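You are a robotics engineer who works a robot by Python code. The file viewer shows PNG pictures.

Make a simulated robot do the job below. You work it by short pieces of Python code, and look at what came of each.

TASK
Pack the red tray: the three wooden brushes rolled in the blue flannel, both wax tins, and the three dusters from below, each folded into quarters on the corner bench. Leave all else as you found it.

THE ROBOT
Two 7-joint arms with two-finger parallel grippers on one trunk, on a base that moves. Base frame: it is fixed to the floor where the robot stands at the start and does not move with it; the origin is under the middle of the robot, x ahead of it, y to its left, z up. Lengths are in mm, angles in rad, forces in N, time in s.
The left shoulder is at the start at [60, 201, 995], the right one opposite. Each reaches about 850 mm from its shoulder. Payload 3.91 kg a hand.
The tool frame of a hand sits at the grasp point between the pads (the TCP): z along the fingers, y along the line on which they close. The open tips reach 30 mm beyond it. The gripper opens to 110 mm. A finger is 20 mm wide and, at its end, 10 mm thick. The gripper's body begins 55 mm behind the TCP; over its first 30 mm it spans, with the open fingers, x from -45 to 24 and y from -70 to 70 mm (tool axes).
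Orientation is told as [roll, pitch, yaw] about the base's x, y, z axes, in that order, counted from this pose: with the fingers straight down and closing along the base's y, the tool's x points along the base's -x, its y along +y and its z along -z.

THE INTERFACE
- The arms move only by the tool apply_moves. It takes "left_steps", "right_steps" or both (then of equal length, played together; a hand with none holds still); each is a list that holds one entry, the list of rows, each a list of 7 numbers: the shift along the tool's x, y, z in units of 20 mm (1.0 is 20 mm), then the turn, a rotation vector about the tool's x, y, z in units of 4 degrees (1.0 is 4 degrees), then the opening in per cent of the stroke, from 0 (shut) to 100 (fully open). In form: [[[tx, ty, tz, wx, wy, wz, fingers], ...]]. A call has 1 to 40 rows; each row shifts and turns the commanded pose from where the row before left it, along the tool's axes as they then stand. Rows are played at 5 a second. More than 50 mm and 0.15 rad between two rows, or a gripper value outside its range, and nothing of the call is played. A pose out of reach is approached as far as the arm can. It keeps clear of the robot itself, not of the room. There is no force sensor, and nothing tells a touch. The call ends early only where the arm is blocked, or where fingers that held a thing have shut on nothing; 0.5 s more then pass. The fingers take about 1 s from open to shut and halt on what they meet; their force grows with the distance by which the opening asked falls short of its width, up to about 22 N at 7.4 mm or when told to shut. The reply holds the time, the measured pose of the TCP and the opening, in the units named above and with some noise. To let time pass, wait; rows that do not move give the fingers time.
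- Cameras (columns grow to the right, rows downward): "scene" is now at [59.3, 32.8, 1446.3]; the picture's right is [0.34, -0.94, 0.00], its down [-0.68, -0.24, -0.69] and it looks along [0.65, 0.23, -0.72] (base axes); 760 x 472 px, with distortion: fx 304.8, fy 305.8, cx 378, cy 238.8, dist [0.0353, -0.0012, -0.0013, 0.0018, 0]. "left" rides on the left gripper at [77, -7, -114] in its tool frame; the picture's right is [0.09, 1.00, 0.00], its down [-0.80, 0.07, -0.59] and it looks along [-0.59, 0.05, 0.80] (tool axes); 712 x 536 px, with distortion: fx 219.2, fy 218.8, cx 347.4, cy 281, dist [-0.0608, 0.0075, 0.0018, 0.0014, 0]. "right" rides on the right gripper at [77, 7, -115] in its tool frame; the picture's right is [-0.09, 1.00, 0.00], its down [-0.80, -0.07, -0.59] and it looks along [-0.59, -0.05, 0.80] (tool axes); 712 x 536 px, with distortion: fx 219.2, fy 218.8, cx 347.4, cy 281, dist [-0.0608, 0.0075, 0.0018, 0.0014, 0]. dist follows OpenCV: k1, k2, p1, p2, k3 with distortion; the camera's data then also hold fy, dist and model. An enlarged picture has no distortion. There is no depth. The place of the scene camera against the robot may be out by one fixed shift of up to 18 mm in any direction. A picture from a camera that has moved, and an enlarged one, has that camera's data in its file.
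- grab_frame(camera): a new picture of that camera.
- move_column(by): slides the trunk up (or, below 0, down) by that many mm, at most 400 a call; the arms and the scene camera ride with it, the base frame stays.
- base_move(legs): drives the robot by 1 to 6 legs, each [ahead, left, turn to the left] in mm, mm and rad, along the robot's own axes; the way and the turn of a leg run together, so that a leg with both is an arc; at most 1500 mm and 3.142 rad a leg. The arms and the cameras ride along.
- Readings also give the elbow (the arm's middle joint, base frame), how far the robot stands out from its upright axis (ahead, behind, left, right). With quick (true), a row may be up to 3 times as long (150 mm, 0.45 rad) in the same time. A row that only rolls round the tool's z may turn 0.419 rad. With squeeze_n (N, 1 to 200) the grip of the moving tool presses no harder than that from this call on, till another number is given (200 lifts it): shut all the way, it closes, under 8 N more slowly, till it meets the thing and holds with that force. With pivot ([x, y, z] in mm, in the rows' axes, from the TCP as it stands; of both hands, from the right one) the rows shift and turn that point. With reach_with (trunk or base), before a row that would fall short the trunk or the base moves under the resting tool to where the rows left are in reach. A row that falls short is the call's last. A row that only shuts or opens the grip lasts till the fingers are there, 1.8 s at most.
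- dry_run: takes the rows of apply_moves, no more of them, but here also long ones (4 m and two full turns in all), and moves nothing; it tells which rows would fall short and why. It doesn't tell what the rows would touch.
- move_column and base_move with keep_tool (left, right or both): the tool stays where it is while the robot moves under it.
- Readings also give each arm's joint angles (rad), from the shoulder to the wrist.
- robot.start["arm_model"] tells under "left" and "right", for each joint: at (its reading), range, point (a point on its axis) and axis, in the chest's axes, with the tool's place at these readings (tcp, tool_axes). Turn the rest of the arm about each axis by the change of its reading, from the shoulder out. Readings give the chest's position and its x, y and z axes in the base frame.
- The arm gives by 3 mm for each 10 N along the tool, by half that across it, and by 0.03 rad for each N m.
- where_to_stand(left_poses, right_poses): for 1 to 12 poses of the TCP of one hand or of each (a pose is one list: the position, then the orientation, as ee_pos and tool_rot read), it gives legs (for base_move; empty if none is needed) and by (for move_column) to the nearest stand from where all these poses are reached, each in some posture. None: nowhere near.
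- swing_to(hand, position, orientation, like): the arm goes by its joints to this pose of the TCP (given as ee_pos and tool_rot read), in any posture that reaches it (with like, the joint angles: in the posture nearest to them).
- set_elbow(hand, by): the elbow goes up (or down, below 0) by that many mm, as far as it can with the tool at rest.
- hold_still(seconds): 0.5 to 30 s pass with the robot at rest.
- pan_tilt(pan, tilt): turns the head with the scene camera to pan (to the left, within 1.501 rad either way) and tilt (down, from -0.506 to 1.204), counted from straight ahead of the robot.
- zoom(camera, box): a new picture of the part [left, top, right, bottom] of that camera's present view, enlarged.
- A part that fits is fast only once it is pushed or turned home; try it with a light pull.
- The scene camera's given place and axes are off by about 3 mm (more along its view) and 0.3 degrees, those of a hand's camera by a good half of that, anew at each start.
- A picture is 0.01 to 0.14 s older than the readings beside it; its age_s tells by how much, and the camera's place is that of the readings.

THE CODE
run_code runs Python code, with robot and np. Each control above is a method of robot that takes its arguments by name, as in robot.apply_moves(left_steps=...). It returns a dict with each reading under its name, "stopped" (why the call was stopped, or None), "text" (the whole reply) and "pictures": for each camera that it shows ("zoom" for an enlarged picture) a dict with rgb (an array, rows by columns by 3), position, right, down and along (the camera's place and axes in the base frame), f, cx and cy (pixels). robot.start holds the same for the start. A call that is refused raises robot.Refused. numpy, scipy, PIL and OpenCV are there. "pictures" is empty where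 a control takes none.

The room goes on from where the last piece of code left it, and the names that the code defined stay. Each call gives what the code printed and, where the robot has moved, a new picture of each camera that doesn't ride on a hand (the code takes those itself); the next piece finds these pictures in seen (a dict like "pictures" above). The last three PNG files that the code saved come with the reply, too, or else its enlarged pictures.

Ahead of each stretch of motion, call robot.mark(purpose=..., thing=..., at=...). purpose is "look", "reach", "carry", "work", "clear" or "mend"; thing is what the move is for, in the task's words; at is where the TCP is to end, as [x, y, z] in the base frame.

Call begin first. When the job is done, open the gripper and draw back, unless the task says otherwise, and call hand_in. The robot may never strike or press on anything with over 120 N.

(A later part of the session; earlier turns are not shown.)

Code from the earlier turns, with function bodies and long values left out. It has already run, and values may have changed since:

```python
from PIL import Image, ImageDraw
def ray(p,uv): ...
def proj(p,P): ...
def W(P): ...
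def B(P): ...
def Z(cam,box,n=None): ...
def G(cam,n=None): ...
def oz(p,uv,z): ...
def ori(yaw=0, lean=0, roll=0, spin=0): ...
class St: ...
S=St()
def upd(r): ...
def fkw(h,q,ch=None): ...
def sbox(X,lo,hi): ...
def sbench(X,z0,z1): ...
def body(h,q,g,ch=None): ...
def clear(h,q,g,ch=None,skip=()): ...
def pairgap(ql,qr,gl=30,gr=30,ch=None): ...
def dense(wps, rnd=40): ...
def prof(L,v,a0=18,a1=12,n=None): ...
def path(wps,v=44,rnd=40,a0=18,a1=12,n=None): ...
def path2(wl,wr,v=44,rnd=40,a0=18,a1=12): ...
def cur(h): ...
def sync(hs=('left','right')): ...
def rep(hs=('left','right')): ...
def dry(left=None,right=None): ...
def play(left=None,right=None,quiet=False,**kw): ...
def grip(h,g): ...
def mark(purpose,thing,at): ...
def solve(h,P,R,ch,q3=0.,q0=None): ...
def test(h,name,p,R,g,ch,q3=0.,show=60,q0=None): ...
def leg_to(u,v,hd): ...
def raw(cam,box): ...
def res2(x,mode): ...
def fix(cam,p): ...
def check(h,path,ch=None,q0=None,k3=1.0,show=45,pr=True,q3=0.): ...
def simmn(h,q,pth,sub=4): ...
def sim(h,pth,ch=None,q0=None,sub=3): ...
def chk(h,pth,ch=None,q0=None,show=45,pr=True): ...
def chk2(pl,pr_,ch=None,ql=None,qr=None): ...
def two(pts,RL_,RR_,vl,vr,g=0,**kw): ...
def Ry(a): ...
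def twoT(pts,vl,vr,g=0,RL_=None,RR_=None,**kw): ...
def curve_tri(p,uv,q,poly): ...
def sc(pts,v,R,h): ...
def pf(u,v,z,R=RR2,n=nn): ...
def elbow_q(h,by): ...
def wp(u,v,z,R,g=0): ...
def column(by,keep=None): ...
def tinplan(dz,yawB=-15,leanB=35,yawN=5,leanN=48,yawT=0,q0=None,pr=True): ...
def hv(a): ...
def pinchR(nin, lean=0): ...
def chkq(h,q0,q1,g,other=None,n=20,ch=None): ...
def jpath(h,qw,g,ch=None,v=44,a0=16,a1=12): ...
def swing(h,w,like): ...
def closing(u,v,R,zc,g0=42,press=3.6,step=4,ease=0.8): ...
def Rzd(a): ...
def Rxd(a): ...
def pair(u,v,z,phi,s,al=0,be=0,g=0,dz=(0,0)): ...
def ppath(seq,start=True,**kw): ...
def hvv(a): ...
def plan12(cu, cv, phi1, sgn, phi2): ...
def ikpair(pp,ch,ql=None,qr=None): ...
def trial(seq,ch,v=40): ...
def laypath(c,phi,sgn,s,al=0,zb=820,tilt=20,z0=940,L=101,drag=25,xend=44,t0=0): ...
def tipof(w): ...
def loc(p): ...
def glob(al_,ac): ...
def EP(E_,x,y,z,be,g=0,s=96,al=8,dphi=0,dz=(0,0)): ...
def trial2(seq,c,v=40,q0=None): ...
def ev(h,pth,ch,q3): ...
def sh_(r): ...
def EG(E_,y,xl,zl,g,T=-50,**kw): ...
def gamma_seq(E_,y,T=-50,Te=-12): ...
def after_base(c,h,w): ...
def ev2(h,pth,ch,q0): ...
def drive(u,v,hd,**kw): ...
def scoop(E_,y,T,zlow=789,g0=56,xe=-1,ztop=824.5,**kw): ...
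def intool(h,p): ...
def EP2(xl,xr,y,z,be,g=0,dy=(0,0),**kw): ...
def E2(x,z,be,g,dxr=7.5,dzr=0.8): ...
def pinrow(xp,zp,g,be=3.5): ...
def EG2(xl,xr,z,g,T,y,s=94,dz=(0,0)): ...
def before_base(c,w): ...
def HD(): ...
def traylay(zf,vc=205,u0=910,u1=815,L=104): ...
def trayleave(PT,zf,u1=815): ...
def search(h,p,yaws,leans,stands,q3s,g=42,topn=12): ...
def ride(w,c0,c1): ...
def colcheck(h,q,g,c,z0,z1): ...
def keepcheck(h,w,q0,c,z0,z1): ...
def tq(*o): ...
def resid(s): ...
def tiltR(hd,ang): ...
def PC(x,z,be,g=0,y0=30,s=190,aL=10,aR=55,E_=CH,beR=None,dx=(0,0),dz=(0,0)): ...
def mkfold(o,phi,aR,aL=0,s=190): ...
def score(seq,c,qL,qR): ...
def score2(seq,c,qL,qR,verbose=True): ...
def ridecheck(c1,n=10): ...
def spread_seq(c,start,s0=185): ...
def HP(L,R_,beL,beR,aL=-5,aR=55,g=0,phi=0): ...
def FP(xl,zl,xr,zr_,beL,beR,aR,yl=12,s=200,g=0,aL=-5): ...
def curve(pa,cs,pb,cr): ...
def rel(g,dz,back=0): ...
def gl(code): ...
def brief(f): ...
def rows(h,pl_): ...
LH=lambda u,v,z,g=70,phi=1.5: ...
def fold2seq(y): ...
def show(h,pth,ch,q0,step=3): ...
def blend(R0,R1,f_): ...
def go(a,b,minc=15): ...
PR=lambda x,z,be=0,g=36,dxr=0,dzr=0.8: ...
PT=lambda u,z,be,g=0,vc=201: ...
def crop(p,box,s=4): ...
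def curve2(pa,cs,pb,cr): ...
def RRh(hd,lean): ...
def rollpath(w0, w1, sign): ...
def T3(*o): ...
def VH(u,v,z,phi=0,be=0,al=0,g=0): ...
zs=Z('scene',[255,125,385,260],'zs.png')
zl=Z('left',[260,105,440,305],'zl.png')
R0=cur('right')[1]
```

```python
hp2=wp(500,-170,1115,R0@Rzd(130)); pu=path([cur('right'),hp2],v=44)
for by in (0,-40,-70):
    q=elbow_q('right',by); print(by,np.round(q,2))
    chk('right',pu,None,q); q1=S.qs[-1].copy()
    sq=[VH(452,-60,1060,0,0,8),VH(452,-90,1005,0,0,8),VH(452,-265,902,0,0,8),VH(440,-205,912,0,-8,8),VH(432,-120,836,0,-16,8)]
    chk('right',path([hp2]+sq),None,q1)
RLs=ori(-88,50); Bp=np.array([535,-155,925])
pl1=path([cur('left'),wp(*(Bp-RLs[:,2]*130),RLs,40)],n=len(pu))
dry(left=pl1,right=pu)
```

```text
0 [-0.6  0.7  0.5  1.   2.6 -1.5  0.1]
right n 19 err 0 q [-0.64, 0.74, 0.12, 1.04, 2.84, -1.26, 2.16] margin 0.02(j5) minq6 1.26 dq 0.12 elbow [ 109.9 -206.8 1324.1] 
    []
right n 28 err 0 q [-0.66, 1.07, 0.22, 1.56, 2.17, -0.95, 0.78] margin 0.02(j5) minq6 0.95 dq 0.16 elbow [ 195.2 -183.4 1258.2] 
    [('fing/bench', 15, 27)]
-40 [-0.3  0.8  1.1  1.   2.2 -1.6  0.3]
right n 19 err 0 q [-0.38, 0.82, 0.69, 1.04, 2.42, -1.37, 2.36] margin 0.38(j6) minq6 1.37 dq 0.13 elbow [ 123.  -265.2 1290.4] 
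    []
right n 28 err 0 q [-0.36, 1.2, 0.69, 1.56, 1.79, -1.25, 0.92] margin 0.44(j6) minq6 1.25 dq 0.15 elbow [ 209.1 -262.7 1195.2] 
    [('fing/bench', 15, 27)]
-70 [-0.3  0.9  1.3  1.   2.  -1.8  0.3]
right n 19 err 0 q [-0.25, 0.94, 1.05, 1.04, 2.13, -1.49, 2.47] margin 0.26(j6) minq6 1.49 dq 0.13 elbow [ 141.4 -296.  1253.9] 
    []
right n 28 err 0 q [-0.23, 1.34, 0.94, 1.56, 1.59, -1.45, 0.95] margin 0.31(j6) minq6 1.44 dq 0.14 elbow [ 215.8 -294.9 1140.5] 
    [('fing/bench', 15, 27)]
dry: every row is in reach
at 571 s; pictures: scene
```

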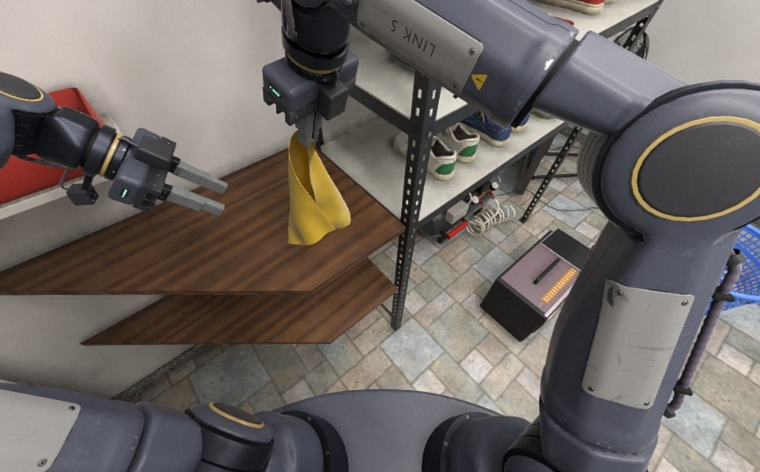

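```python
mark('work','yellow duster (turn its next corner toward the left hand)',hp2[0])
upd(robot.set_elbow(hand='right',by=-40.0)); rep()
zs=Z('scene',[255,125,385,260],'zs.png'); zl=Z('left',[260,85,440,285],'zl.png'); zs2=Z('scene',[255,125,385,260],'zs2.png')
```

```text
left at [ 530.9   29.1 1125.5] off [ 0.9  0.4 -0.7] rot off [-0.2 -0.1 -0.1] gap 39.9 q [1.18, 0.19, 0.91, 1.57, 0.3, 1.43, -1.72] elbow [ 326.3  301.5 1334. ]
  right at [ 445.5 -131.2 1220.2] off [0.6 0.5 0. ] rot off [-0.1 -0.3  0.3] gap 1.9 q [-0.36, 0.79, 1.03, 1.01, 2.24, -1.62, 0.25] elbow [ 112.9 -269.1 1295. ]
  t 571.9 chest [  25.7   69.7 1042.8] hd -39.7 stopped None
at 572 s; pictures: scene, zs.png, zl.png, zs2.png
```

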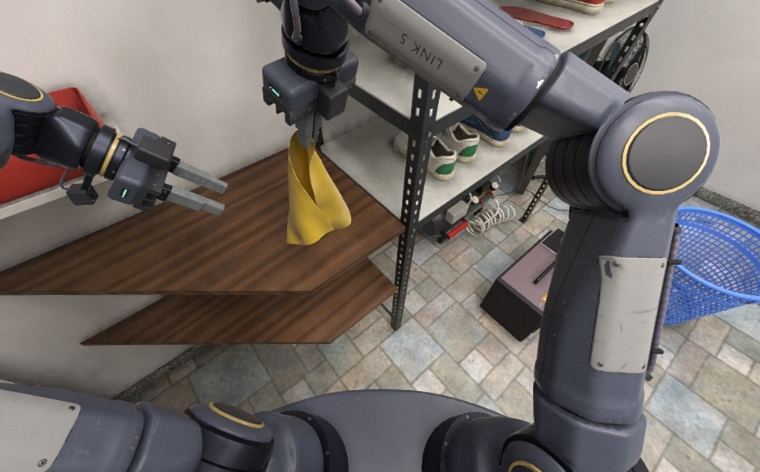

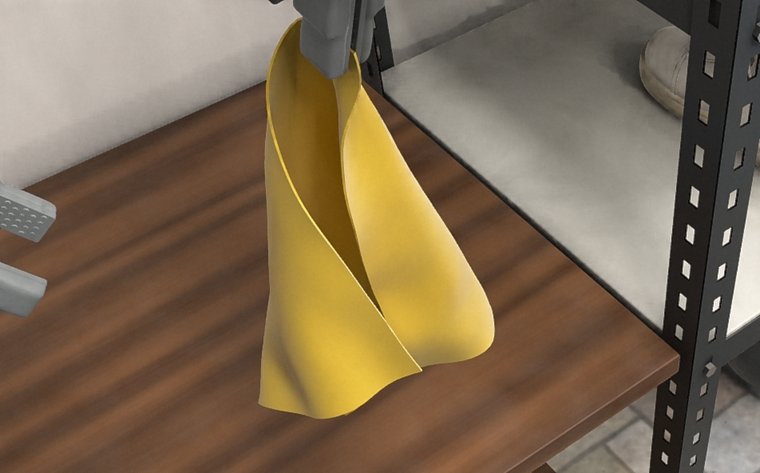

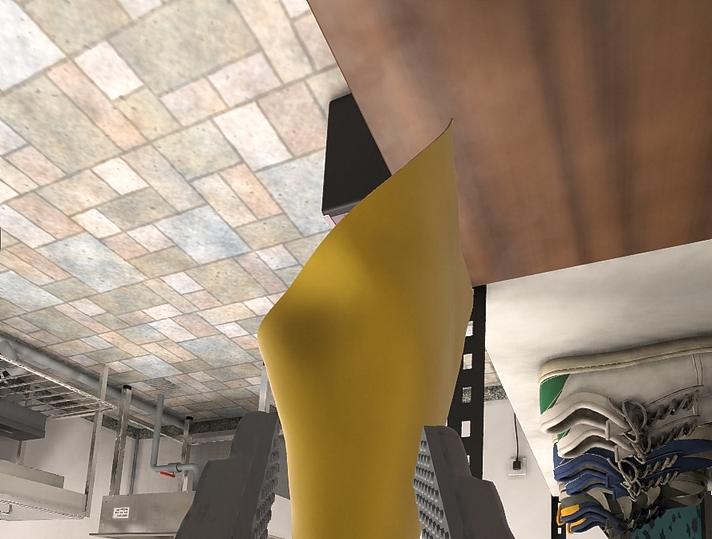

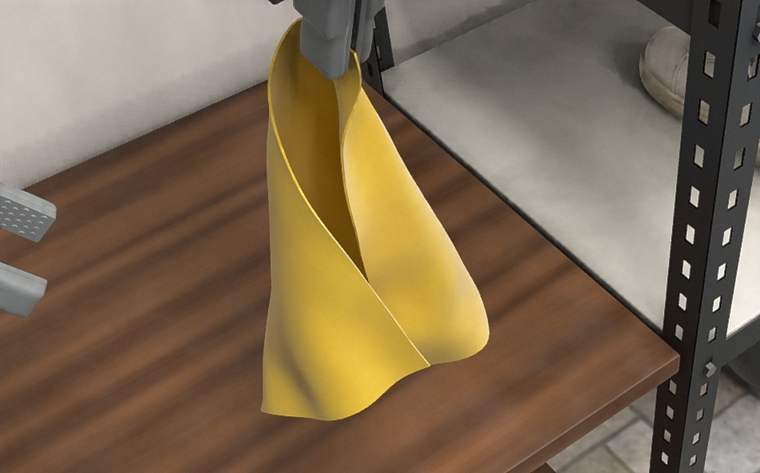

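```python
def atdist(p,uv,c_,L):
    o,v=ray(p,uv); o=W(o); v=W(v); b_=(c_-o)@v; d2=((c_-o)@(c_-o))-b_*b_
    s_=np.sqrt(max(L*L-d2,0)); return np.round(o+v*(b_+s_),1),np.round(o+v*(b_-s_),1)
tR=tipof(cur('right'))
print(tq((zs,(258,404)),(zl,(452,118))))
for L_ in (290,310,322): print(L_,atdist(zs,(258,404),tR,L_)[0],atdist(zl,(452,118),tR,L_))
for L_ in (200,215): print('B',atdist(zs,(421,370),tR,L_)[0])
print(W(zs['position']),W(zl['position']))
```

```text
[525.7 -61.2 926.4] [1.1 1.1]
290 [529.7 -61.4 920.3] (array([523.3, -72.3, 916.1]), array([ 579. ,  121.9, 1119.5]))
310 [544.4 -64.8 902.4] (array([516.1, -97.4, 889.8]), array([ 586.2,  147.1, 1145.8]))
322 [553.  -66.8 891.9] (array([ 512.2, -110.9,  875.7]), array([ 590. ,  160.6, 1160. ]))
B [ 432.7 -131.8  993.3]
B [ 444.5 -137.5  977.4]
[  76.9   42.5 1473.1] [ 587.8  152.7 1151.7]
at 572 s; pictures: none, as the robot has not moved
```

```python
hp2=wp(495,-170,1152,R0@Rzd(130)); pu=path([cur('right'),hp2],v=40)
RLs=ori(-88,52); Bp=np.array([530,-155,950])
pl1=path([cur('left'),wp(*(Bp-RLs[:,2]*140),RLs,40)],n=len(pu))
go(pl1,pu,25)
zs=Z('scene',[255,125,405,275],'zs.png'); pl=G('left','l.png'); zr=Z('right',[270,135,440,290],'zr.png')
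```

```text
left n 21 err 0 q [1.23, 0.11, 0.91, 2.0, 0.67, 0.75, -1.72] margin 0.59(j6) minq6 0.75 dq 0.04 elbow [ 303.3  292.3 1346.5] 
    []
right n 21 err 0 q [-0.43, 0.8, 0.66, 0.93, 2.45, -1.46, 2.33] margin 0.39(j6) minq6 1.46 dq 0.11 elbow [ 121.1 -253.7 1298. ] 
    []
   pair (142, 'body', 'body', 20)
21 every row is in reach
  left at [ 525.8  -20.8 1054.4] off [ 0.5  0.3 -0.3] rot off [-0. -0. -0.] gap 39.9 q [1.22, 0.1, 0.89, 2.0, 0.68, 0.76, -1.73] elbow [ 300.6  291.3 1348. ]
  right at [ 485.5 -171.4 1180. ] off [ 0.6  0.4 -0.2] rot off [-0.1 -0.3  0. ] gap 1.9 q [-0.43, 0.79, 0.66, 0.94, 2.46, -1.45, 2.33] elbow [ 118.1 -254.  1300. ]
  t 577.1 chest [  25.5   69.8 1042.9] hd -39.7 stopped None
at 578 s; pictures: scene, zs.png, l.png, zr.png
```

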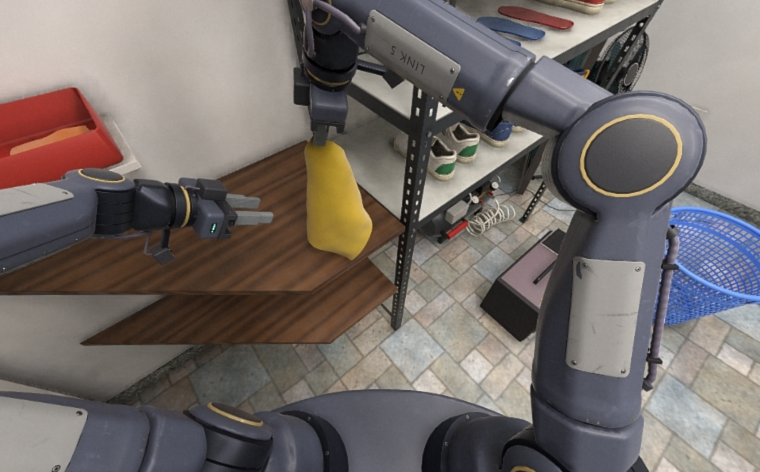

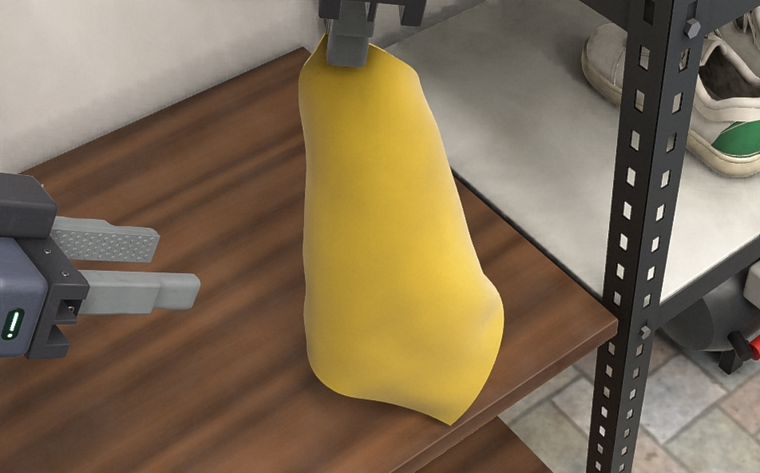

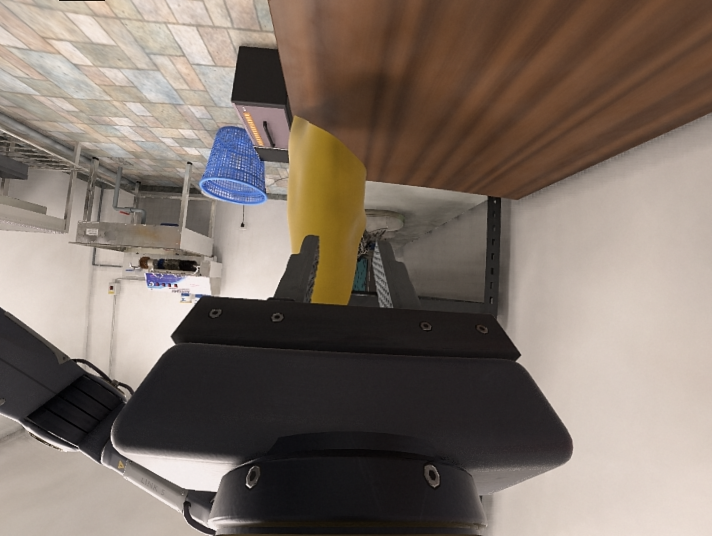

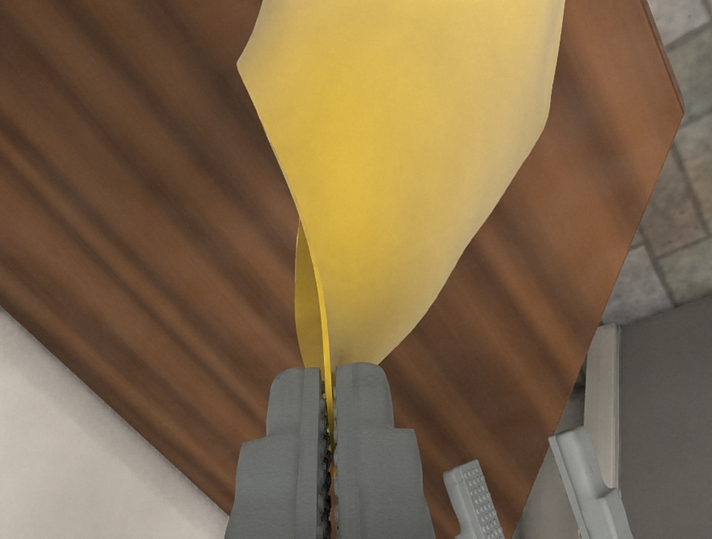

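```python
zr=Z('right',[250,40,470,290],'zr.png'); zl=Z('left',[240,95,430,310],'zl.png'); zs=Z('scene',[255,125,405,275],'zs.png')
```

```text
at 580 s; pictures: zr.png, zl.png, zs.png
```

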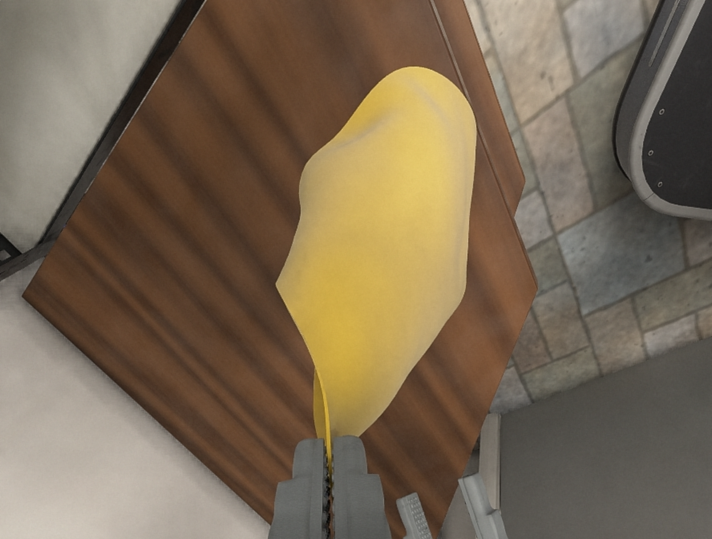

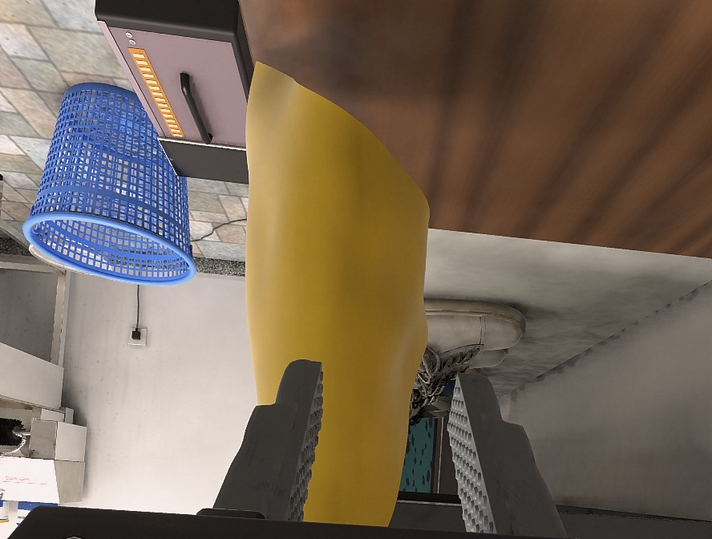

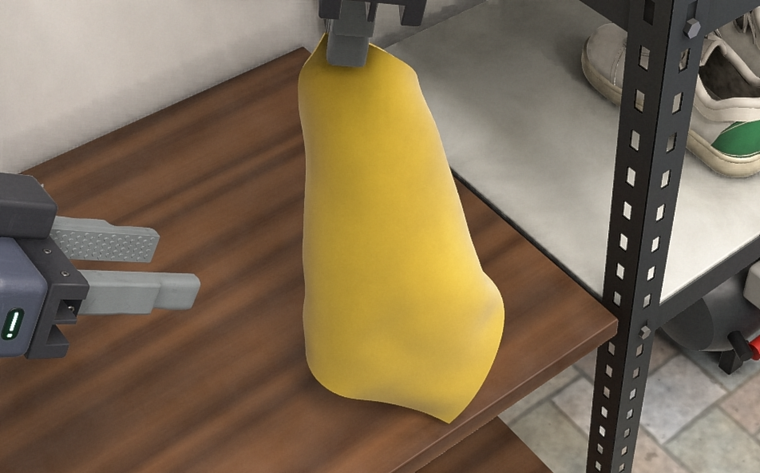

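```python
RLs=ori(-122,55)
pl1=path([cur('left'),wp(592,-105,1005,RLs,40)],v=36)
r_=chk2(pl1,None); print(r_); dry(left=pl1)
assert r_[0]>25
mark('reach','yellow duster (second corner)',pl1[-1][0])
play(left=pl1)
zl=Z('left',[220,70,460,310],'zl.png'); L1=zl
```

```text
left n 7 err 0 q [0.79, 0.75, 0.76, 1.29, 0.13, 1.26, -1.68] margin 0.71(j4) minq6 0.77 dq 0.14 elbow [ 475.3  265.6 1220.5] 
    [('fore/trayF', 31, 6), ('fore/trayR', 31, 6), ('wrist/trayF', 34, 6), ('wrist/trayR', 34, 6), ('fore/shelf', 36, 6), ('wrist/shelf', 40, 6)]
right n 7 err 0 q [-0.43, 0.8, 0.66, 0.93, 2.46, -1.46, 2.32] margin 0.40(j5) minq6 1.46 dq 0.00 elbow [ 120.8 -253.1 1298.4] 
    []
   pair (145, 'body', 'body', 0)
(np.float64(30.50023239302972), np.float64(0.003046079852913058))
dry: every row is in reach
  left at [ 605.1  -83.7 1021.8] off [ 0.1  0.5 -0.4] rot off [ 0.3 -0.  -0.2] gap 39.9 q [0.79, 0.74, 0.76, 1.29, 0.13, 1.26, -1.68] elbow [ 473.7  265.8 1223. ]
  t 582.1 chest [  26.1   69.6 1042.9] hd -39.7 stopped None
at 582 s; pictures: scene, zl.png
```

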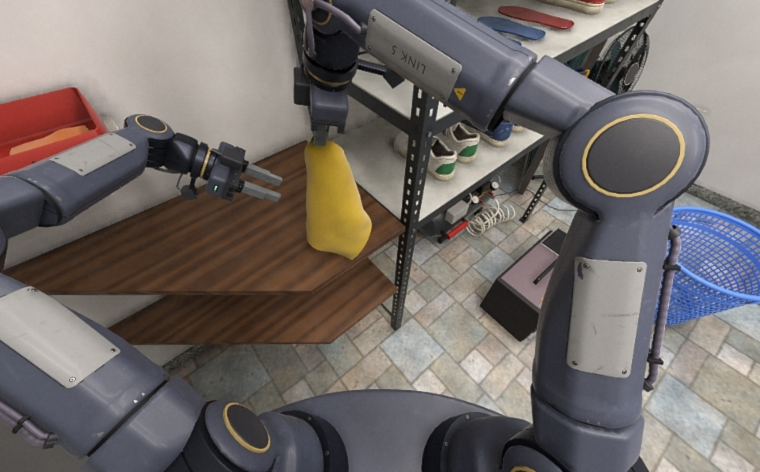

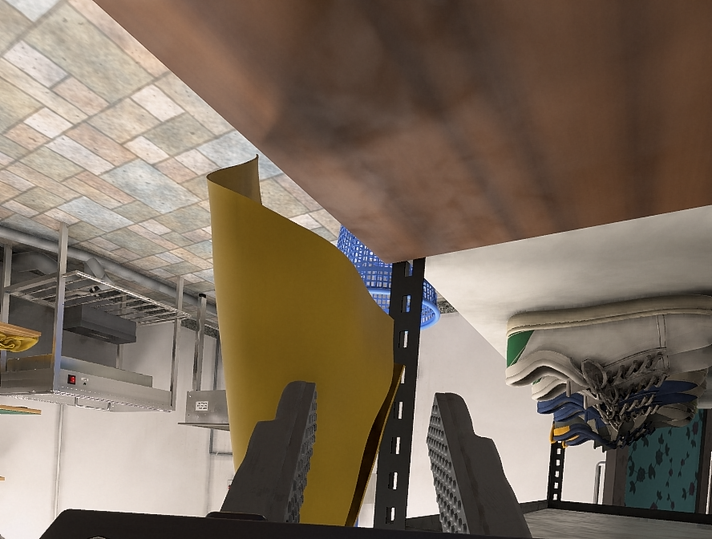

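```python
L1=Z('left',[320,180,430,310]); im=np.clip(L1['rgb'].astype(float)*1.7,0,255).astype('u1'); Image.fromarray(im).save('zl.png')
tR=tipof(cur('right'))
for L_ in (200,210,220): print(L_,'B',atdist(zl,(404,366),tR,L_),'D',atdist(zl,(393,320),tR,L_))
print('A',atdist(zl,(257,155),tR,318),atdist(zs,(449,422),tR,318),tq((zl,(257,155)),(zs,(449,422))))
print(W(zl['position']))
```

```text
200 B (array([ 552. , -203. ,  963.2]), array([ 592.1, -122.8,  983.7])) D (array([ 575.6, -141.5,  958.2]), array([ 575.6, -141.5,  958.2]))
210 B (array([ 537.7, -231.7,  955.8]), array([606.5, -94.2, 991. ])) D (array([ 575.6, -141.5,  958.2]), array([ 575.6, -141.5,  958.2]))
220 B (array([ 527.3, -252.3,  950.6]), array([616.8, -73.5, 996.3])) D (array([ 548.8, -191.1,  939.7]), array([602.4, -91.9, 976.6]))
A (array([ 456.6, -168.9,  836.3]), array([ 690.5,   54.7, 1040.5])) (array([ 440.9, -176.1,  838.7]), array([ 215.5,  -40.9, 1231.5])) [ 446.7 -179.1  827.8] [0.7 0.7]
[ 672.3   37.3 1024.6]
at 582 s; pictures: zl.png
```

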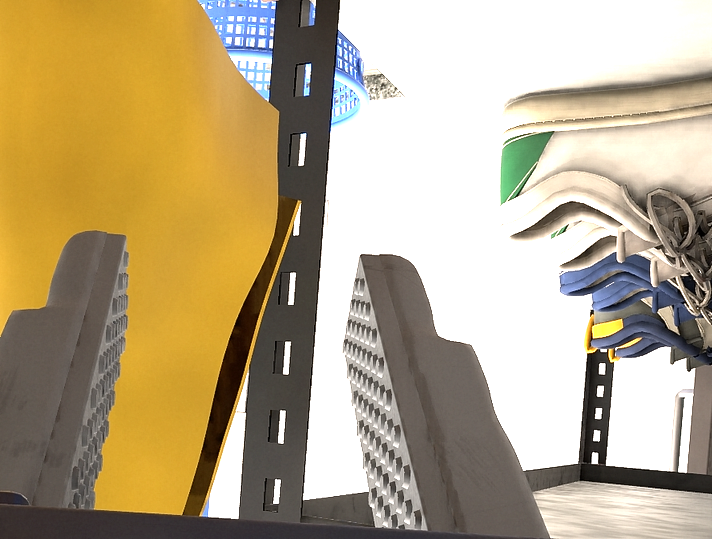

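```python
RLs=ori(-134,56)
pl1=path([cur('left'),wp(598,-165,992,RLs,36)],v=30)
r_=chk2(pl1,None); print(r_); dry(left=pl1)
assert r_[0]>22
play(left=pl1)
L2=Z('left',[270,150,430,310]); im=np.clip(L2['rgb'].astype(float)*1.5,0,255).astype('u1'); Image.fromarray(im).save('zl.png')
```

```text
left n 4 err 0 q [0.55, 0.97, 0.73, 0.94, 0.04, 1.48, -1.69] margin 0.52(j6) minq6 1.30 dq 0.12 elbow [ 512.4  190.3 1170.4] 
    [('fore/trayF', 36, 0), ('fore/trayR', 36, 0), ('fore/shelf', 38, 0), ('wrist/trayF', 40, 0), ('wrist/trayR', 40, 0), ('wrist/shelf', 42, 0)]
right n 4 err 0 q [-0.43, 0.8, 0.66, 0.93, 2.46, -1.46, 2.32] margin 0.40(j5) minq6 1.46 dq 0.00 elbow [ 120.8 -253.5 1298.8] 
    []
   pair (136, 'body', 'fing', 3)
(np.float64(36.46337148644136), np.float64(0.0035428992902243315))
dry: every row is in reach
  left at [ 615.2 -147.1 1008. ] off [-0.   0.  -0.8] rot off [ 0.3 -0.1 -0.2] gap 36.9 q [0.55, 0.97, 0.73, 0.95, 0.04, 1.48, -1.69] elbow [ 510.4  190.9 1173. ]
  t 583.3 chest [  26.3   69.3 1042.9] hd -39.7 stopped None
at 584 s; pictures: scene, zl.png
```

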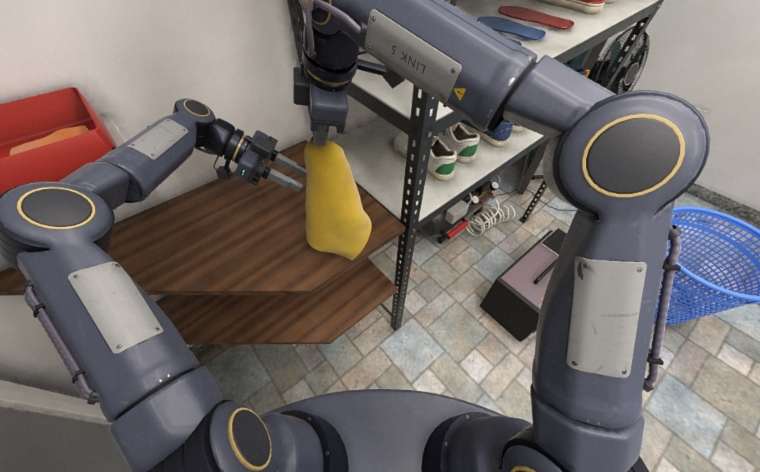

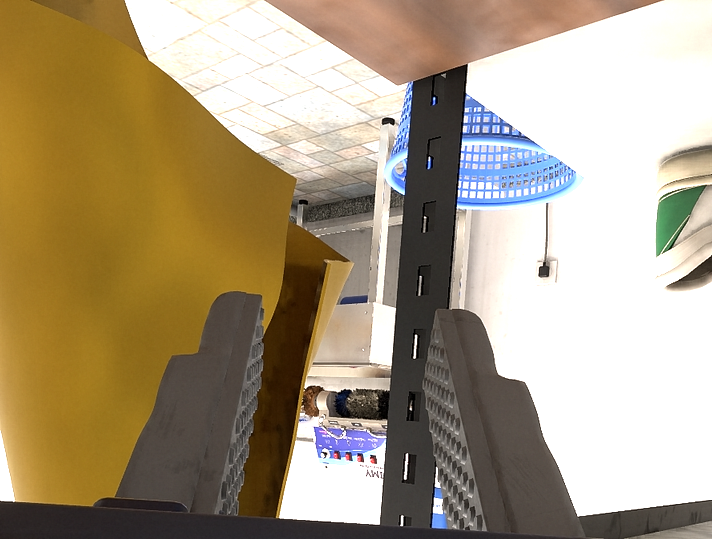

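```python
L3=Z('left',[325,215,375,270]); im=np.clip(L3['rgb'].astype(float)*1.5,0,255).astype('u1'); Image.fromarray(im).save('zl.png')
for nm,pa_,pb_ in [('D',(279,112),(296,177)),('B a',(300,201),(354,262)),('B b',(279,196),(325,260)),('B c',(300,201),(325,260)),('B d',(279,196),(354,262))]:
    X,e1=T3((L1,pa_),(L2,pb_)); print(nm,X,e1,round(np.linalg.norm(X-tR)))
```

```text
D [ 551.3 -187.4  940.6] [0.5 0.5] 219
B a [ 539.4 -228.9  955.5] [0.7 0.7] 210
B b [ 538.6 -215.2  957.4] [0.4 0.4] 204
B c [ 554.2 -199.1  962.8] [1. 1.] 200
B d [ 519.9 -250.5  948.5] [0.1 0.1] 220
at 584 s; pictures: zl.png
```

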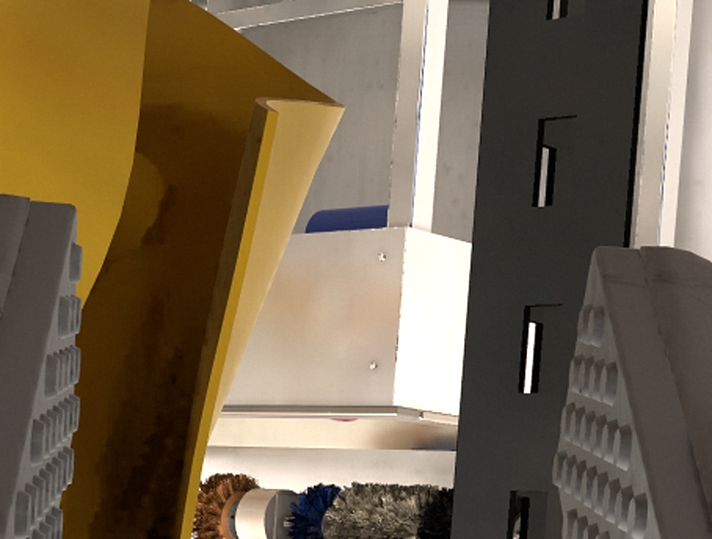

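```python
By,e1=T3((L1,(298,203)),(L3,(273,111))); print(By,e1,np.linalg.norm(By-tR))
eB=curve2(L2,[(322,300),(308,360),(297,420),(285,490)],L1,[(298,203),(280,250),(262,300),(245,370),(228,420),(200,515)])
eD=curve2(L2,[(292,200),(286,240),(283,280)],L1,[(279,112),(278,170),(277,215),(265,260),(240,310),(222,370)])
RgB=ori(-132,62)
for p in [*eB,*eD,np.array([539.4,-228.9,955.5]),np.array([551.3,-187.4,940.6])]: print(np.round((p-By)@RgB,1))
```

```text
[ 551.1 -204.1  962.2] [0.9 0.9] 200.79469609181666
(322, 300) 0.2 [ 546.  -207.5  972. ] [286. 235.]
(308, 360) 0.2 [ 537.6 -211.6  990.6] [263. 297.]
(297, 420) 0.0 [ 532.4 -213.7 1010.8] [247. 360.]
(285, 490) 0.0 [ 520.9 -221.6 1036.4] [223. 436.]
(292, 200) 0.1 [ 553.  -184.9  947.6] [279. 132.]
(286, 240) 0.2 [ 555.8 -181.1  960.2] [278. 172.]
(283, 280) 0.2 [ 557.1 -179.8  971.7] [277. 213.]
[-11.4  -1.5   0.7]
[-31.9  -5.   -0.4]
[-52.1  -7.5  -5.5]
[-81.  -10.8  -5.5]
[ 20.2 -11.5  -6.9]
[ 11.3 -11.9 -16.8]
[  2.  -11.8 -23.9]
[-6.4  7.9 26.4]
[ 25.  -11.   -0.9]
at 584 s; pictures: none, as the robot has not moved
```

```python
RgB=ori(-142,62)
for p in [*eB[:2],*eD,np.array([539.4,-228.9,955.5])]: print(np.round((p-By)@RgB,1))
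tB=By+RgB@np.array([-12,8,17])
pl1=path([cur('left'),wp(*(tB-RgB[:,2]*55),RgB,28),wp(*tB,RgB,28)],v=18,rnd=8,a1=6)
for w in pl1: print(np.round((tipof(w)-By)@RgB,1))
r_=chk2(pl1,None); print(r_); dry(left=pl1)
assert r_[0]>22
play(left=pl1)
L4=Z('left',[280,170,420,310]); im=np.clip(L4['rgb'].astype(float)*1.5,0,255).astype('u1'); Image.fromarray(im).save('zl.png')
```

```text
[-11.4  -0.5   0.8]
[-32.2  -2.4   0.1]
[ 19.2 -14.   -4.9]
[ 10.2 -15.2 -14.7]
[  0.9 -15.4 -21.8]
[-5.6 12.3 24.8]
[ -1.7   0.9 -59.3]
[ -5.8   3.7 -50.8]
[ -9.9   6.5 -42.4]
[-12.    8.  -30.5]
[-12.    8.  -14.7]
[-12.    8.    1.2]
[-12.    8.   11.7]
[-12.   8.  17.]
left n 8 err 0 q [0.46, 1.11, 0.75, 0.95, 0.05, 1.45, -1.74] margin 0.41(j6) minq6 1.45 dq 0.05 elbow [ 521.7  150.2 1138.9] 
    []
right n 8 err 0 q [-0.43, 0.8, 0.66, 0.94, 2.46, -1.46, 2.33] margin 0.40(j5) minq6 1.46 dq 0.00 elbow [ 120.8 -253.7 1298.9] 
    []
   pair (119, 'body', 'fing', 6)
(np.float64(61.40688826688353), np.float64(0.02017698392281858))
dry: every row is in reach
  left at [ 561.1 -206.9  978.6] off [ 0.5 -0.1 -0.3] rot off [ 0.1 -0.1 -0.2] gap 27.7 q [0.46, 1.1, 0.75, 0.96, 0.05, 1.45, -1.74] elbow [ 519.9  150.7 1141. ]
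  t 585.5 chest [  26.2   69.1 1042.9] hd -39.7 stopped None
at 586 s; pictures: scene, zl.png
```

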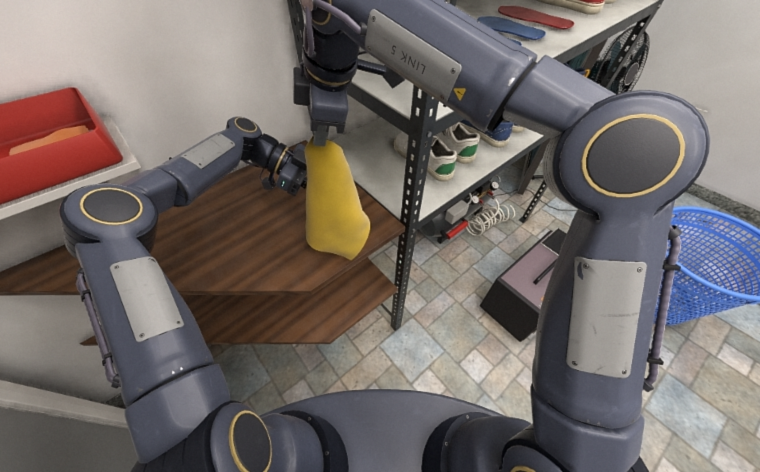

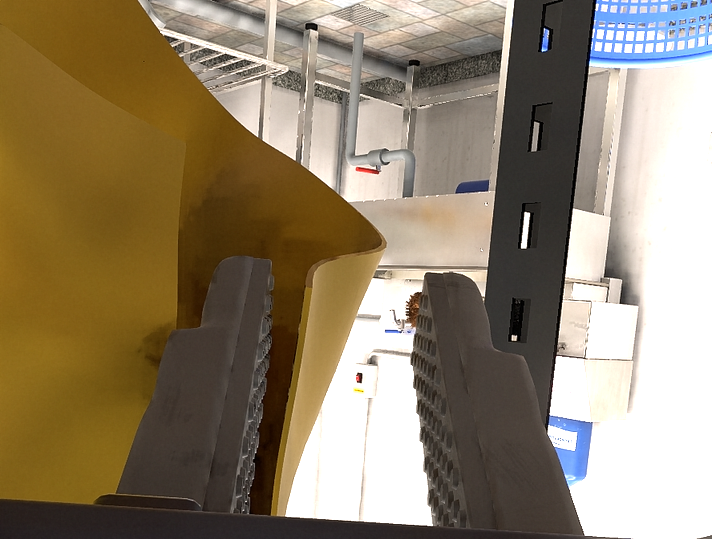

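```python
print(proj(L4,B(By)))
tl_=tipof((S.P['left'],S.R['left'],0))
for z_ in (958,962,966): 
    p=oz(L4,(307,288),z_); print(p,np.round((p-tl_)@RgB,1))
X,e1=T3((L1,(298,203)),(L3,(273,111)),(L4,(307,288))); print(X,e1,np.round((X-tl_)@RgB,1))
X,e1=T3((L3,(273,111)),(L4,(307,288))); print(X,e1,np.round((X-tl_)@RgB,1))
```

```text
[[309.7 294.5]]
[ 429.6 -296.4  958. ] [-56.4 -10.4 119.9]
[ 581.3 -180.4  962. ] [ 29.7  -8.4 -50.6]
[733.  -64.4 966. ] [ 115.8   -6.4 -221.1]
[ 550.9 -204.1  961.9] [1.2 0.5 0.8] [ 11.7  -8.4 -16.5]
[ 551.5 -203.4  961.4] [0.2 0.2] [ 12.6  -8.6 -17.1]
at 586 s; pictures: none, as the robot has not moved
```

```python
wc=lambda dy,g: wp(*(tB+RgB[:,1]*dy),RgB,g)
play(left=[wc(-2,18),wc(-4,12),wc(-4,0),wc(-4,0)])
L4=Z('left',[280,170,420,310]); im=np.clip(L4['rgb'].astype(float)*1.5,0,255).astype('u1'); Image.fromarray(im).save('zl.png')
from scipy.spatial.transform import Slerp
def LV(u,v,z,phi=0,be=0,aL=-5,g=0): return VH(u,v,z,phi,be,-aL,g)
RfL=LV(0,0,0)[1]; RfR=VH(0,0,0,0,0,4)[1]
tr0=tipof(cur('right')); tl0=tipof(cur('left'))
def sph(az,el,L): return L*np.array([np.cos(np.radians(el))*np.cos(np.radians(az)),np.cos(np.radians(el))*np.sin(np.radians(az)),np.sin(np.radians(el))])
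d0=tl0-tr0; print(d0,np.linalg.norm(d0),np.degrees(np.arctan2(d0[1],d0[0])))
sp=[]
for f_,pr_,az,el,L_ in [(0.25,(482,-152,1158),-36,-52,198),(0.5,(464,-130,1150),-20,-33,202),(0.75,(446,-105,1120),-8,-15,207),(1,(433,-85,1080),0,0,213)]:
    pr_=np.array(pr_,float)
    sp.append((wp(*(pr_+sph(az,el,L_)),blend(cur('left')[1],RfL,f_)),wp(*pr_,blend(cur('right')[1],RfR,f_))))
a,b=ppath(sp,v=40)
print(len(a),chk2(a,b)); dry(left=a,right=b)
for x,y in zip(a,b): print(np.round(tipof(x)),np.round(tipof(y)),round(np.linalg.norm(tipof(x)-tipof(y))),np.round(y[1][:,0],1),np.round(x[1][:,0],1))
```

```text
left at [ 559.1 -203.6  978.9] off [ 0.9  0.1 -0. ] rot off [ 0.1  0.1 -0.1] gap 1.9 q [0.47, 1.09, 0.75, 0.98, 0.06, 1.44, -1.74] elbow [ 520.2  154.8 1143. ]
  t 587.0 chest [  26.2   69.1 1042.9] hd -39.7 stopped None
[  42.3  -49.9 -187.1] 198.25949059107444 -49.71969385249844
left n 19 err 0 q [0.16, 0.62, 0.45, 0.99, -0.67, 1.59, -2.26] margin 0.07(j6) minq6 1.47 dq 0.10 elbow [ 428.8  155.9 1289.6] 
    []
right n 19 err 0 q [-0.42, 0.95, 0.95, 1.14, 2.26, -1.66, 0.58] margin 0.33(j6) minq6 1.47 dq 0.12 elbow [ 159.  -254.4 1267.1] 
    []
   pair (41, 'fore', 'cam', 18)
19 (41, np.float64(0.03711221210791397))
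dry: every row is in reach
[ 542. -220.  969.] [ 494. -168. 1153.] 197 [-0.4 -0.9 -0.2] [ 0.4  0.3 -0.9]
[ 551. -221.  976.] [ 491. -164. 1154.] 196 [-0.3 -0.9 -0.2] [ 0.5  0.3 -0.8]
[ 561. -222.  985.] [ 488. -160. 1155.] 195 [-0.2 -1.  -0.2] [ 0.5  0.3 -0.8]
[ 571. -222.  994.] [ 485. -156. 1157.] 196 [-0.1 -1.  -0.1] [ 0.6  0.3 -0.8]
[ 581. -220. 1002.] [ 481. -151. 1157.] 196 [ 0.  -1.  -0.1] [ 0.6  0.3 -0.7]
[ 591. -214. 1011.] [ 478. -146. 1156.] 196 [ 0.1 -1.  -0.1] [ 0.7  0.3 -0.7]
[ 601. -206. 1020.] [ 473. -141. 1154.] 196 [ 0.3 -1.  -0. ] [ 0.7  0.3 -0.6]
[ 611. -198. 1029.] [ 469. -136. 1152.] 198 [ 0.4 -0.9 -0. ] [ 0.8  0.3 -0.5]
[ 619. -188. 1037.] [ 465. -131. 1150.] 200 [ 0.5 -0.9 -0. ] [ 0.8  0.2 -0.5]
[ 626. -177. 1044.] [ 461. -125. 1144.] 200 [ 0.6 -0.8  0. ] [ 0.9  0.2 -0.4]
[ 632. -165. 1051.] [ 456. -120. 1138.] 201 [ 0.7 -0.7  0. ] [ 0.9  0.2 -0.4]
[ 636. -152. 1057.] [ 452. -114. 1131.] 202 [ 0.8 -0.6  0. ] [ 0.9  0.2 -0.3]
[ 641. -140. 1062.] [ 448. -108. 1123.] 204 [ 0.8 -0.6  0.1] [ 1.   0.2 -0.2]
[ 643. -128. 1067.] [ 445. -103. 1115.] 206 [ 0.9 -0.4  0.1] [ 1.   0.1 -0.2]
[ 645. -116. 1071.] [ 441.  -98. 1106.] 207 [ 0.9 -0.3  0.1] [ 1.   0.1 -0.1]
[ 645. -105. 1074.] [ 438.  -93. 1097.] 208 [ 1.  -0.2  0.1] [ 1.   0.1 -0. ]
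[ 646.  -95. 1077.] [ 436.  -89. 1088.] 210 [ 1.  -0.1  0.1] [1. 0. 0.]
[ 646.  -88. 1079.] [ 434.  -86. 1083.] 212 [ 1.  -0.   0.1] [1.  0.  0.1]
[ 646.  -85. 1080.] [ 433.  -85. 1080.] 213 [1.  0.  0.1] [1.  0.  0.1]
at 587 s; pictures: scene, zl.png
```

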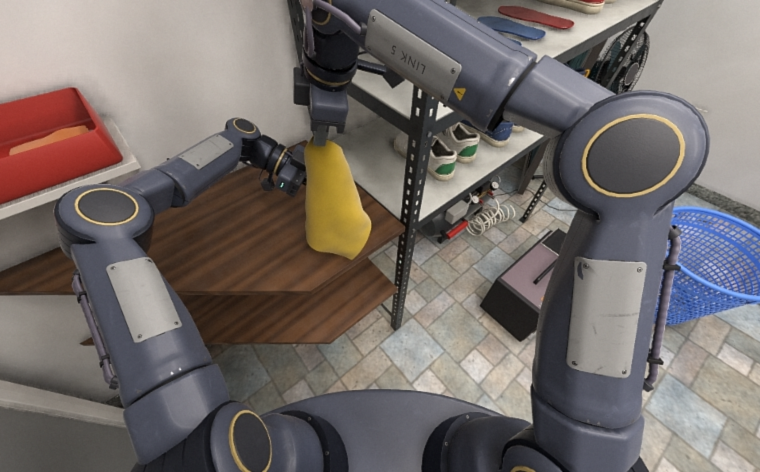

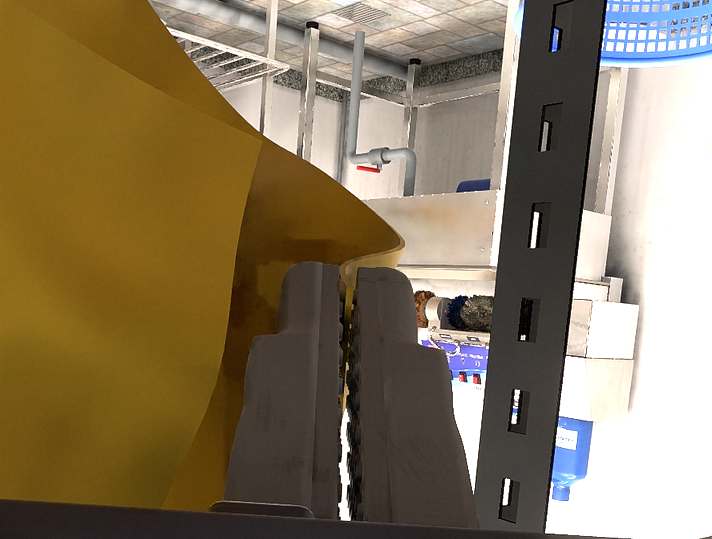

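```python
sp=[]
for f_,fl,pr_,az,el,L_ in [(0.27,0.36,(482,-152,1156),-36,-52,197),(0.54,0.68,(464,-130,1143),-20,-33,201),(0.8,0.9,(446,-105,1115),-8,-15,206),(1,1,(433,-85,1080),0,0,212)]:
    pr_=np.array(pr_,float)
    sp.append((wp(*(pr_+sph(az,el,L_)),blend(cur('left')[1],RfL,fl)),wp(*pr_,blend(cur('right')[1],RfR,f_))))
a,b=ppath(sp,v=38)
mark('work','yellow duster (spread it between both hands)',a[-1][0])
go(a,b,25)
zs=Z('scene',[200,110,420,340],'zs.png'); zr=Z('right',[220,20,480,300],'zr.png'); zl=Z('left',[250,120,450,300],'zl.png')
```

```text
left n 20 err 0 q [0.17, 0.62, 0.46, 0.99, -0.67, 1.59, -2.25] margin 0.21(j6) minq6 1.46 dq 0.09 elbow [ 429.1  157.  1289.4] 
    []
right n 20 err 0 q [-0.43, 0.95, 0.95, 1.14, 2.26, -1.66, 0.58] margin 0.32(j6) minq6 1.47 dq 0.11 elbow [ 158.9 -254.3 1267.2] 
    []
   pair (30, 'fore', 'body', 12)
20 every row is in reach
  left at [ 642.6  -84.7 1110.1] off [0.2 0.3 0.2] rot off [ 0.2 -0.1  0.1] gap 1.9 q [0.15, 0.62, 0.44, 0.99, -0.66, 1.59, -2.26] elbow [ 425.7  156.5 1292. ]
  right at [ 431.9  -84.2 1110.1] off [1.  0.8 0.2] rot off [ 0.1 -0.2  0.1] gap 1.9 q [-0.42, 0.94, 0.95, 1.14, 2.26, -1.66, 0.58] elbow [ 156.3 -253.3 1268. ]
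  t 591.8 chest [  25.9   69.5 1042.9] hd -39.8 stopped None
at 593 s; pictures: scene, zs.png, zr.png, zl.png
```

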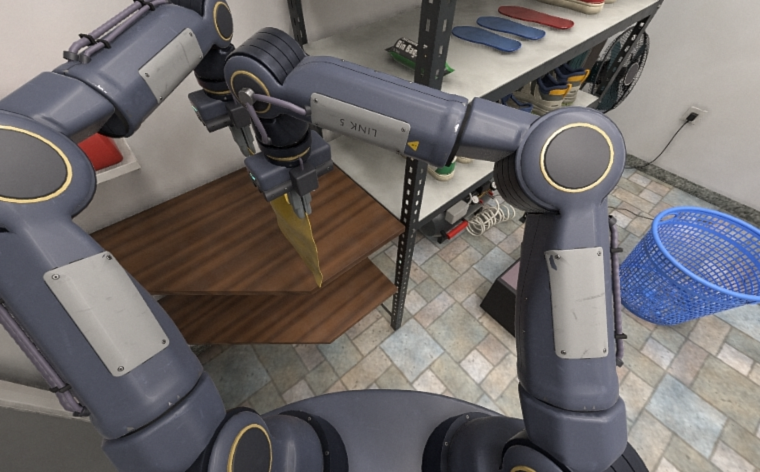

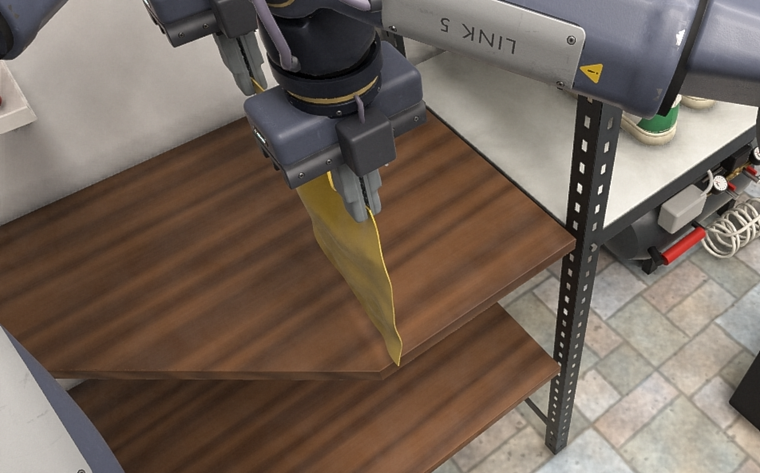

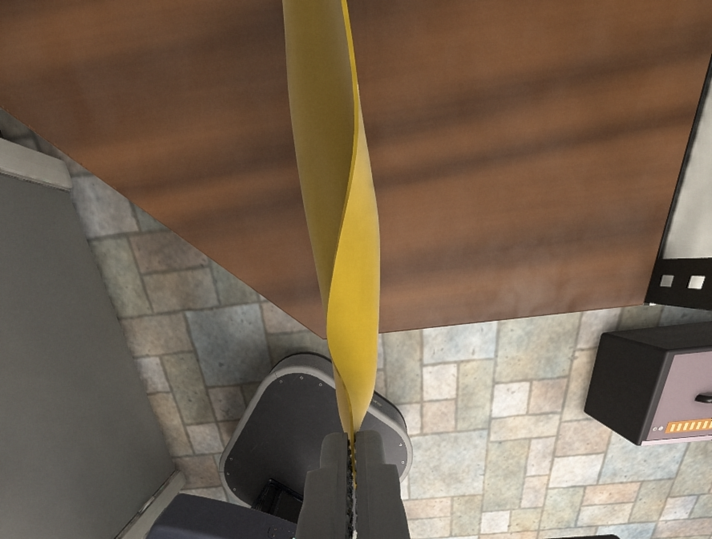

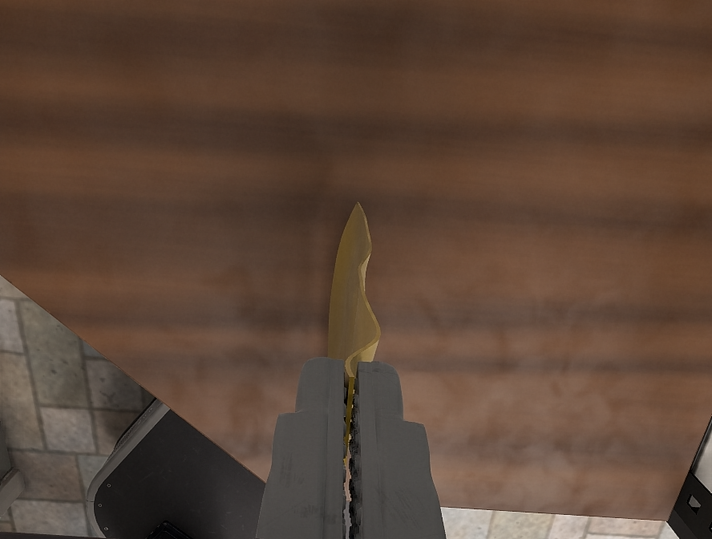

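```python
tR=tipof(cur('right')); tL_=tipof(cur('left'))
print(atdist(zs,(399,366),tR,227)[0],atdist(zl,(358,202),tL_,227)[0],oz(zl,(358,202),853))
def YP(x,z,be,g=0,uR=435,s=215,v0=-88,dx=(0,0),dz=(0,0),beR=None):
    return LV(uR+s,v0-x-dx[0],z+dz[0],0,be,-5,g),VH(uR,v0-x-dx[1],z+dz[1],0,be if beR is None else beR,4,g)
seq=[YP(4,1052,0),YP(38,1030,0),YP(100,975,-4),YP(150,920,-10)]
a,b=ppath(seq,v=30,rnd=30)
a2,b2=ppath([seq[-1],YP(105,910,-10),YP(22,836,-16)],start=False,v=24)
print(chk2(a+a2,b+b2))
```

```text
[414.8 -67.9 854.4] [662.  -88.1 853.7] [661.9 -88.1 853. ]
left n 17 err 0 q [0.46, 0.83, 0.45, 1.44, -0.71, 0.76, -2.18] margin 0.45(j6) minq6 0.76 dq 0.09 elbow [ 487.4  182.5 1219.7] 
    [('fing/bench', 13, 16)]
right n 17 err 0 q [-0.41, 1.24, 0.67, 1.46, 1.88, -1.3, 0.87] margin 0.38(j6) minq6 1.30 dq 0.06 elbow [ 219.3 -247.3 1191.1] 
    [('fing/bench', 14, 16)]
   pair (44, 'fore', 'cam', 0)
(44, np.float64(0.02936636602175999))
at 593 s; pictures: none, as the robot has not moved
```

```python
seq=[YP(4,1052,0,uR=437),YP(38,1030,0,uR=437),YP(100,975,-4,uR=437),YP(150,920,-10,uR=437)]
a,b=ppath(seq,v=28,rnd=30)
mark('work','yellow duster (lay on the bench for the first fold)',a[-1][0])
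go(a,b,25)
z1=Z('scene',[255,165,415,315],'z1.png'); zl=Z('left',[130,130,430,320],'zl.png'); zr=Z('right',[130,0,450,300],'zr.png')
```

```text
left n 10 err 0 q [0.08, 1.02, 0.43, 0.88, -0.71, 1.21, -2.11] margin 0.45(j6) minq6 1.21 dq 0.06 elbow [ 472.8   66.4 1201.5] 
    []
right n 10 err 0 q [-0.13, 1.02, 0.78, 1.4, 2.0, -1.36, 0.47] margin 0.38(j6) minq6 1.36 dq 0.05 elbow [ 145.4 -326.5 1220.9] 
    []
   pair (44, 'fore', 'cam', 0)
10 every row is in reach
  left at [ 649.9 -232.8  948.9] off [ 0.6  0.  -0.5] rot off [ 0.1 -0.   0.1] gap 1.9 q [0.09, 1.02, 0.45, 0.9, -0.73, 1.21, -2.1] elbow [ 473.    69.5 1203. ]
  right at [ 435.5 -232.6  949.3] off [ 0.6  0.2 -0.2] rot off [ 0.3 -0.2 -0.2] gap 1.9 q [-0.12, 1.02, 0.79, 1.41, 2.0, -1.36, 0.48] elbow [ 143.7 -327.2 1222. ]
  t 595.6 chest [  26.1   68.6 1044.1] hd -39.7 stopped None
at 596 s; pictures: scene, z1.png, zl.png, zr.png
```

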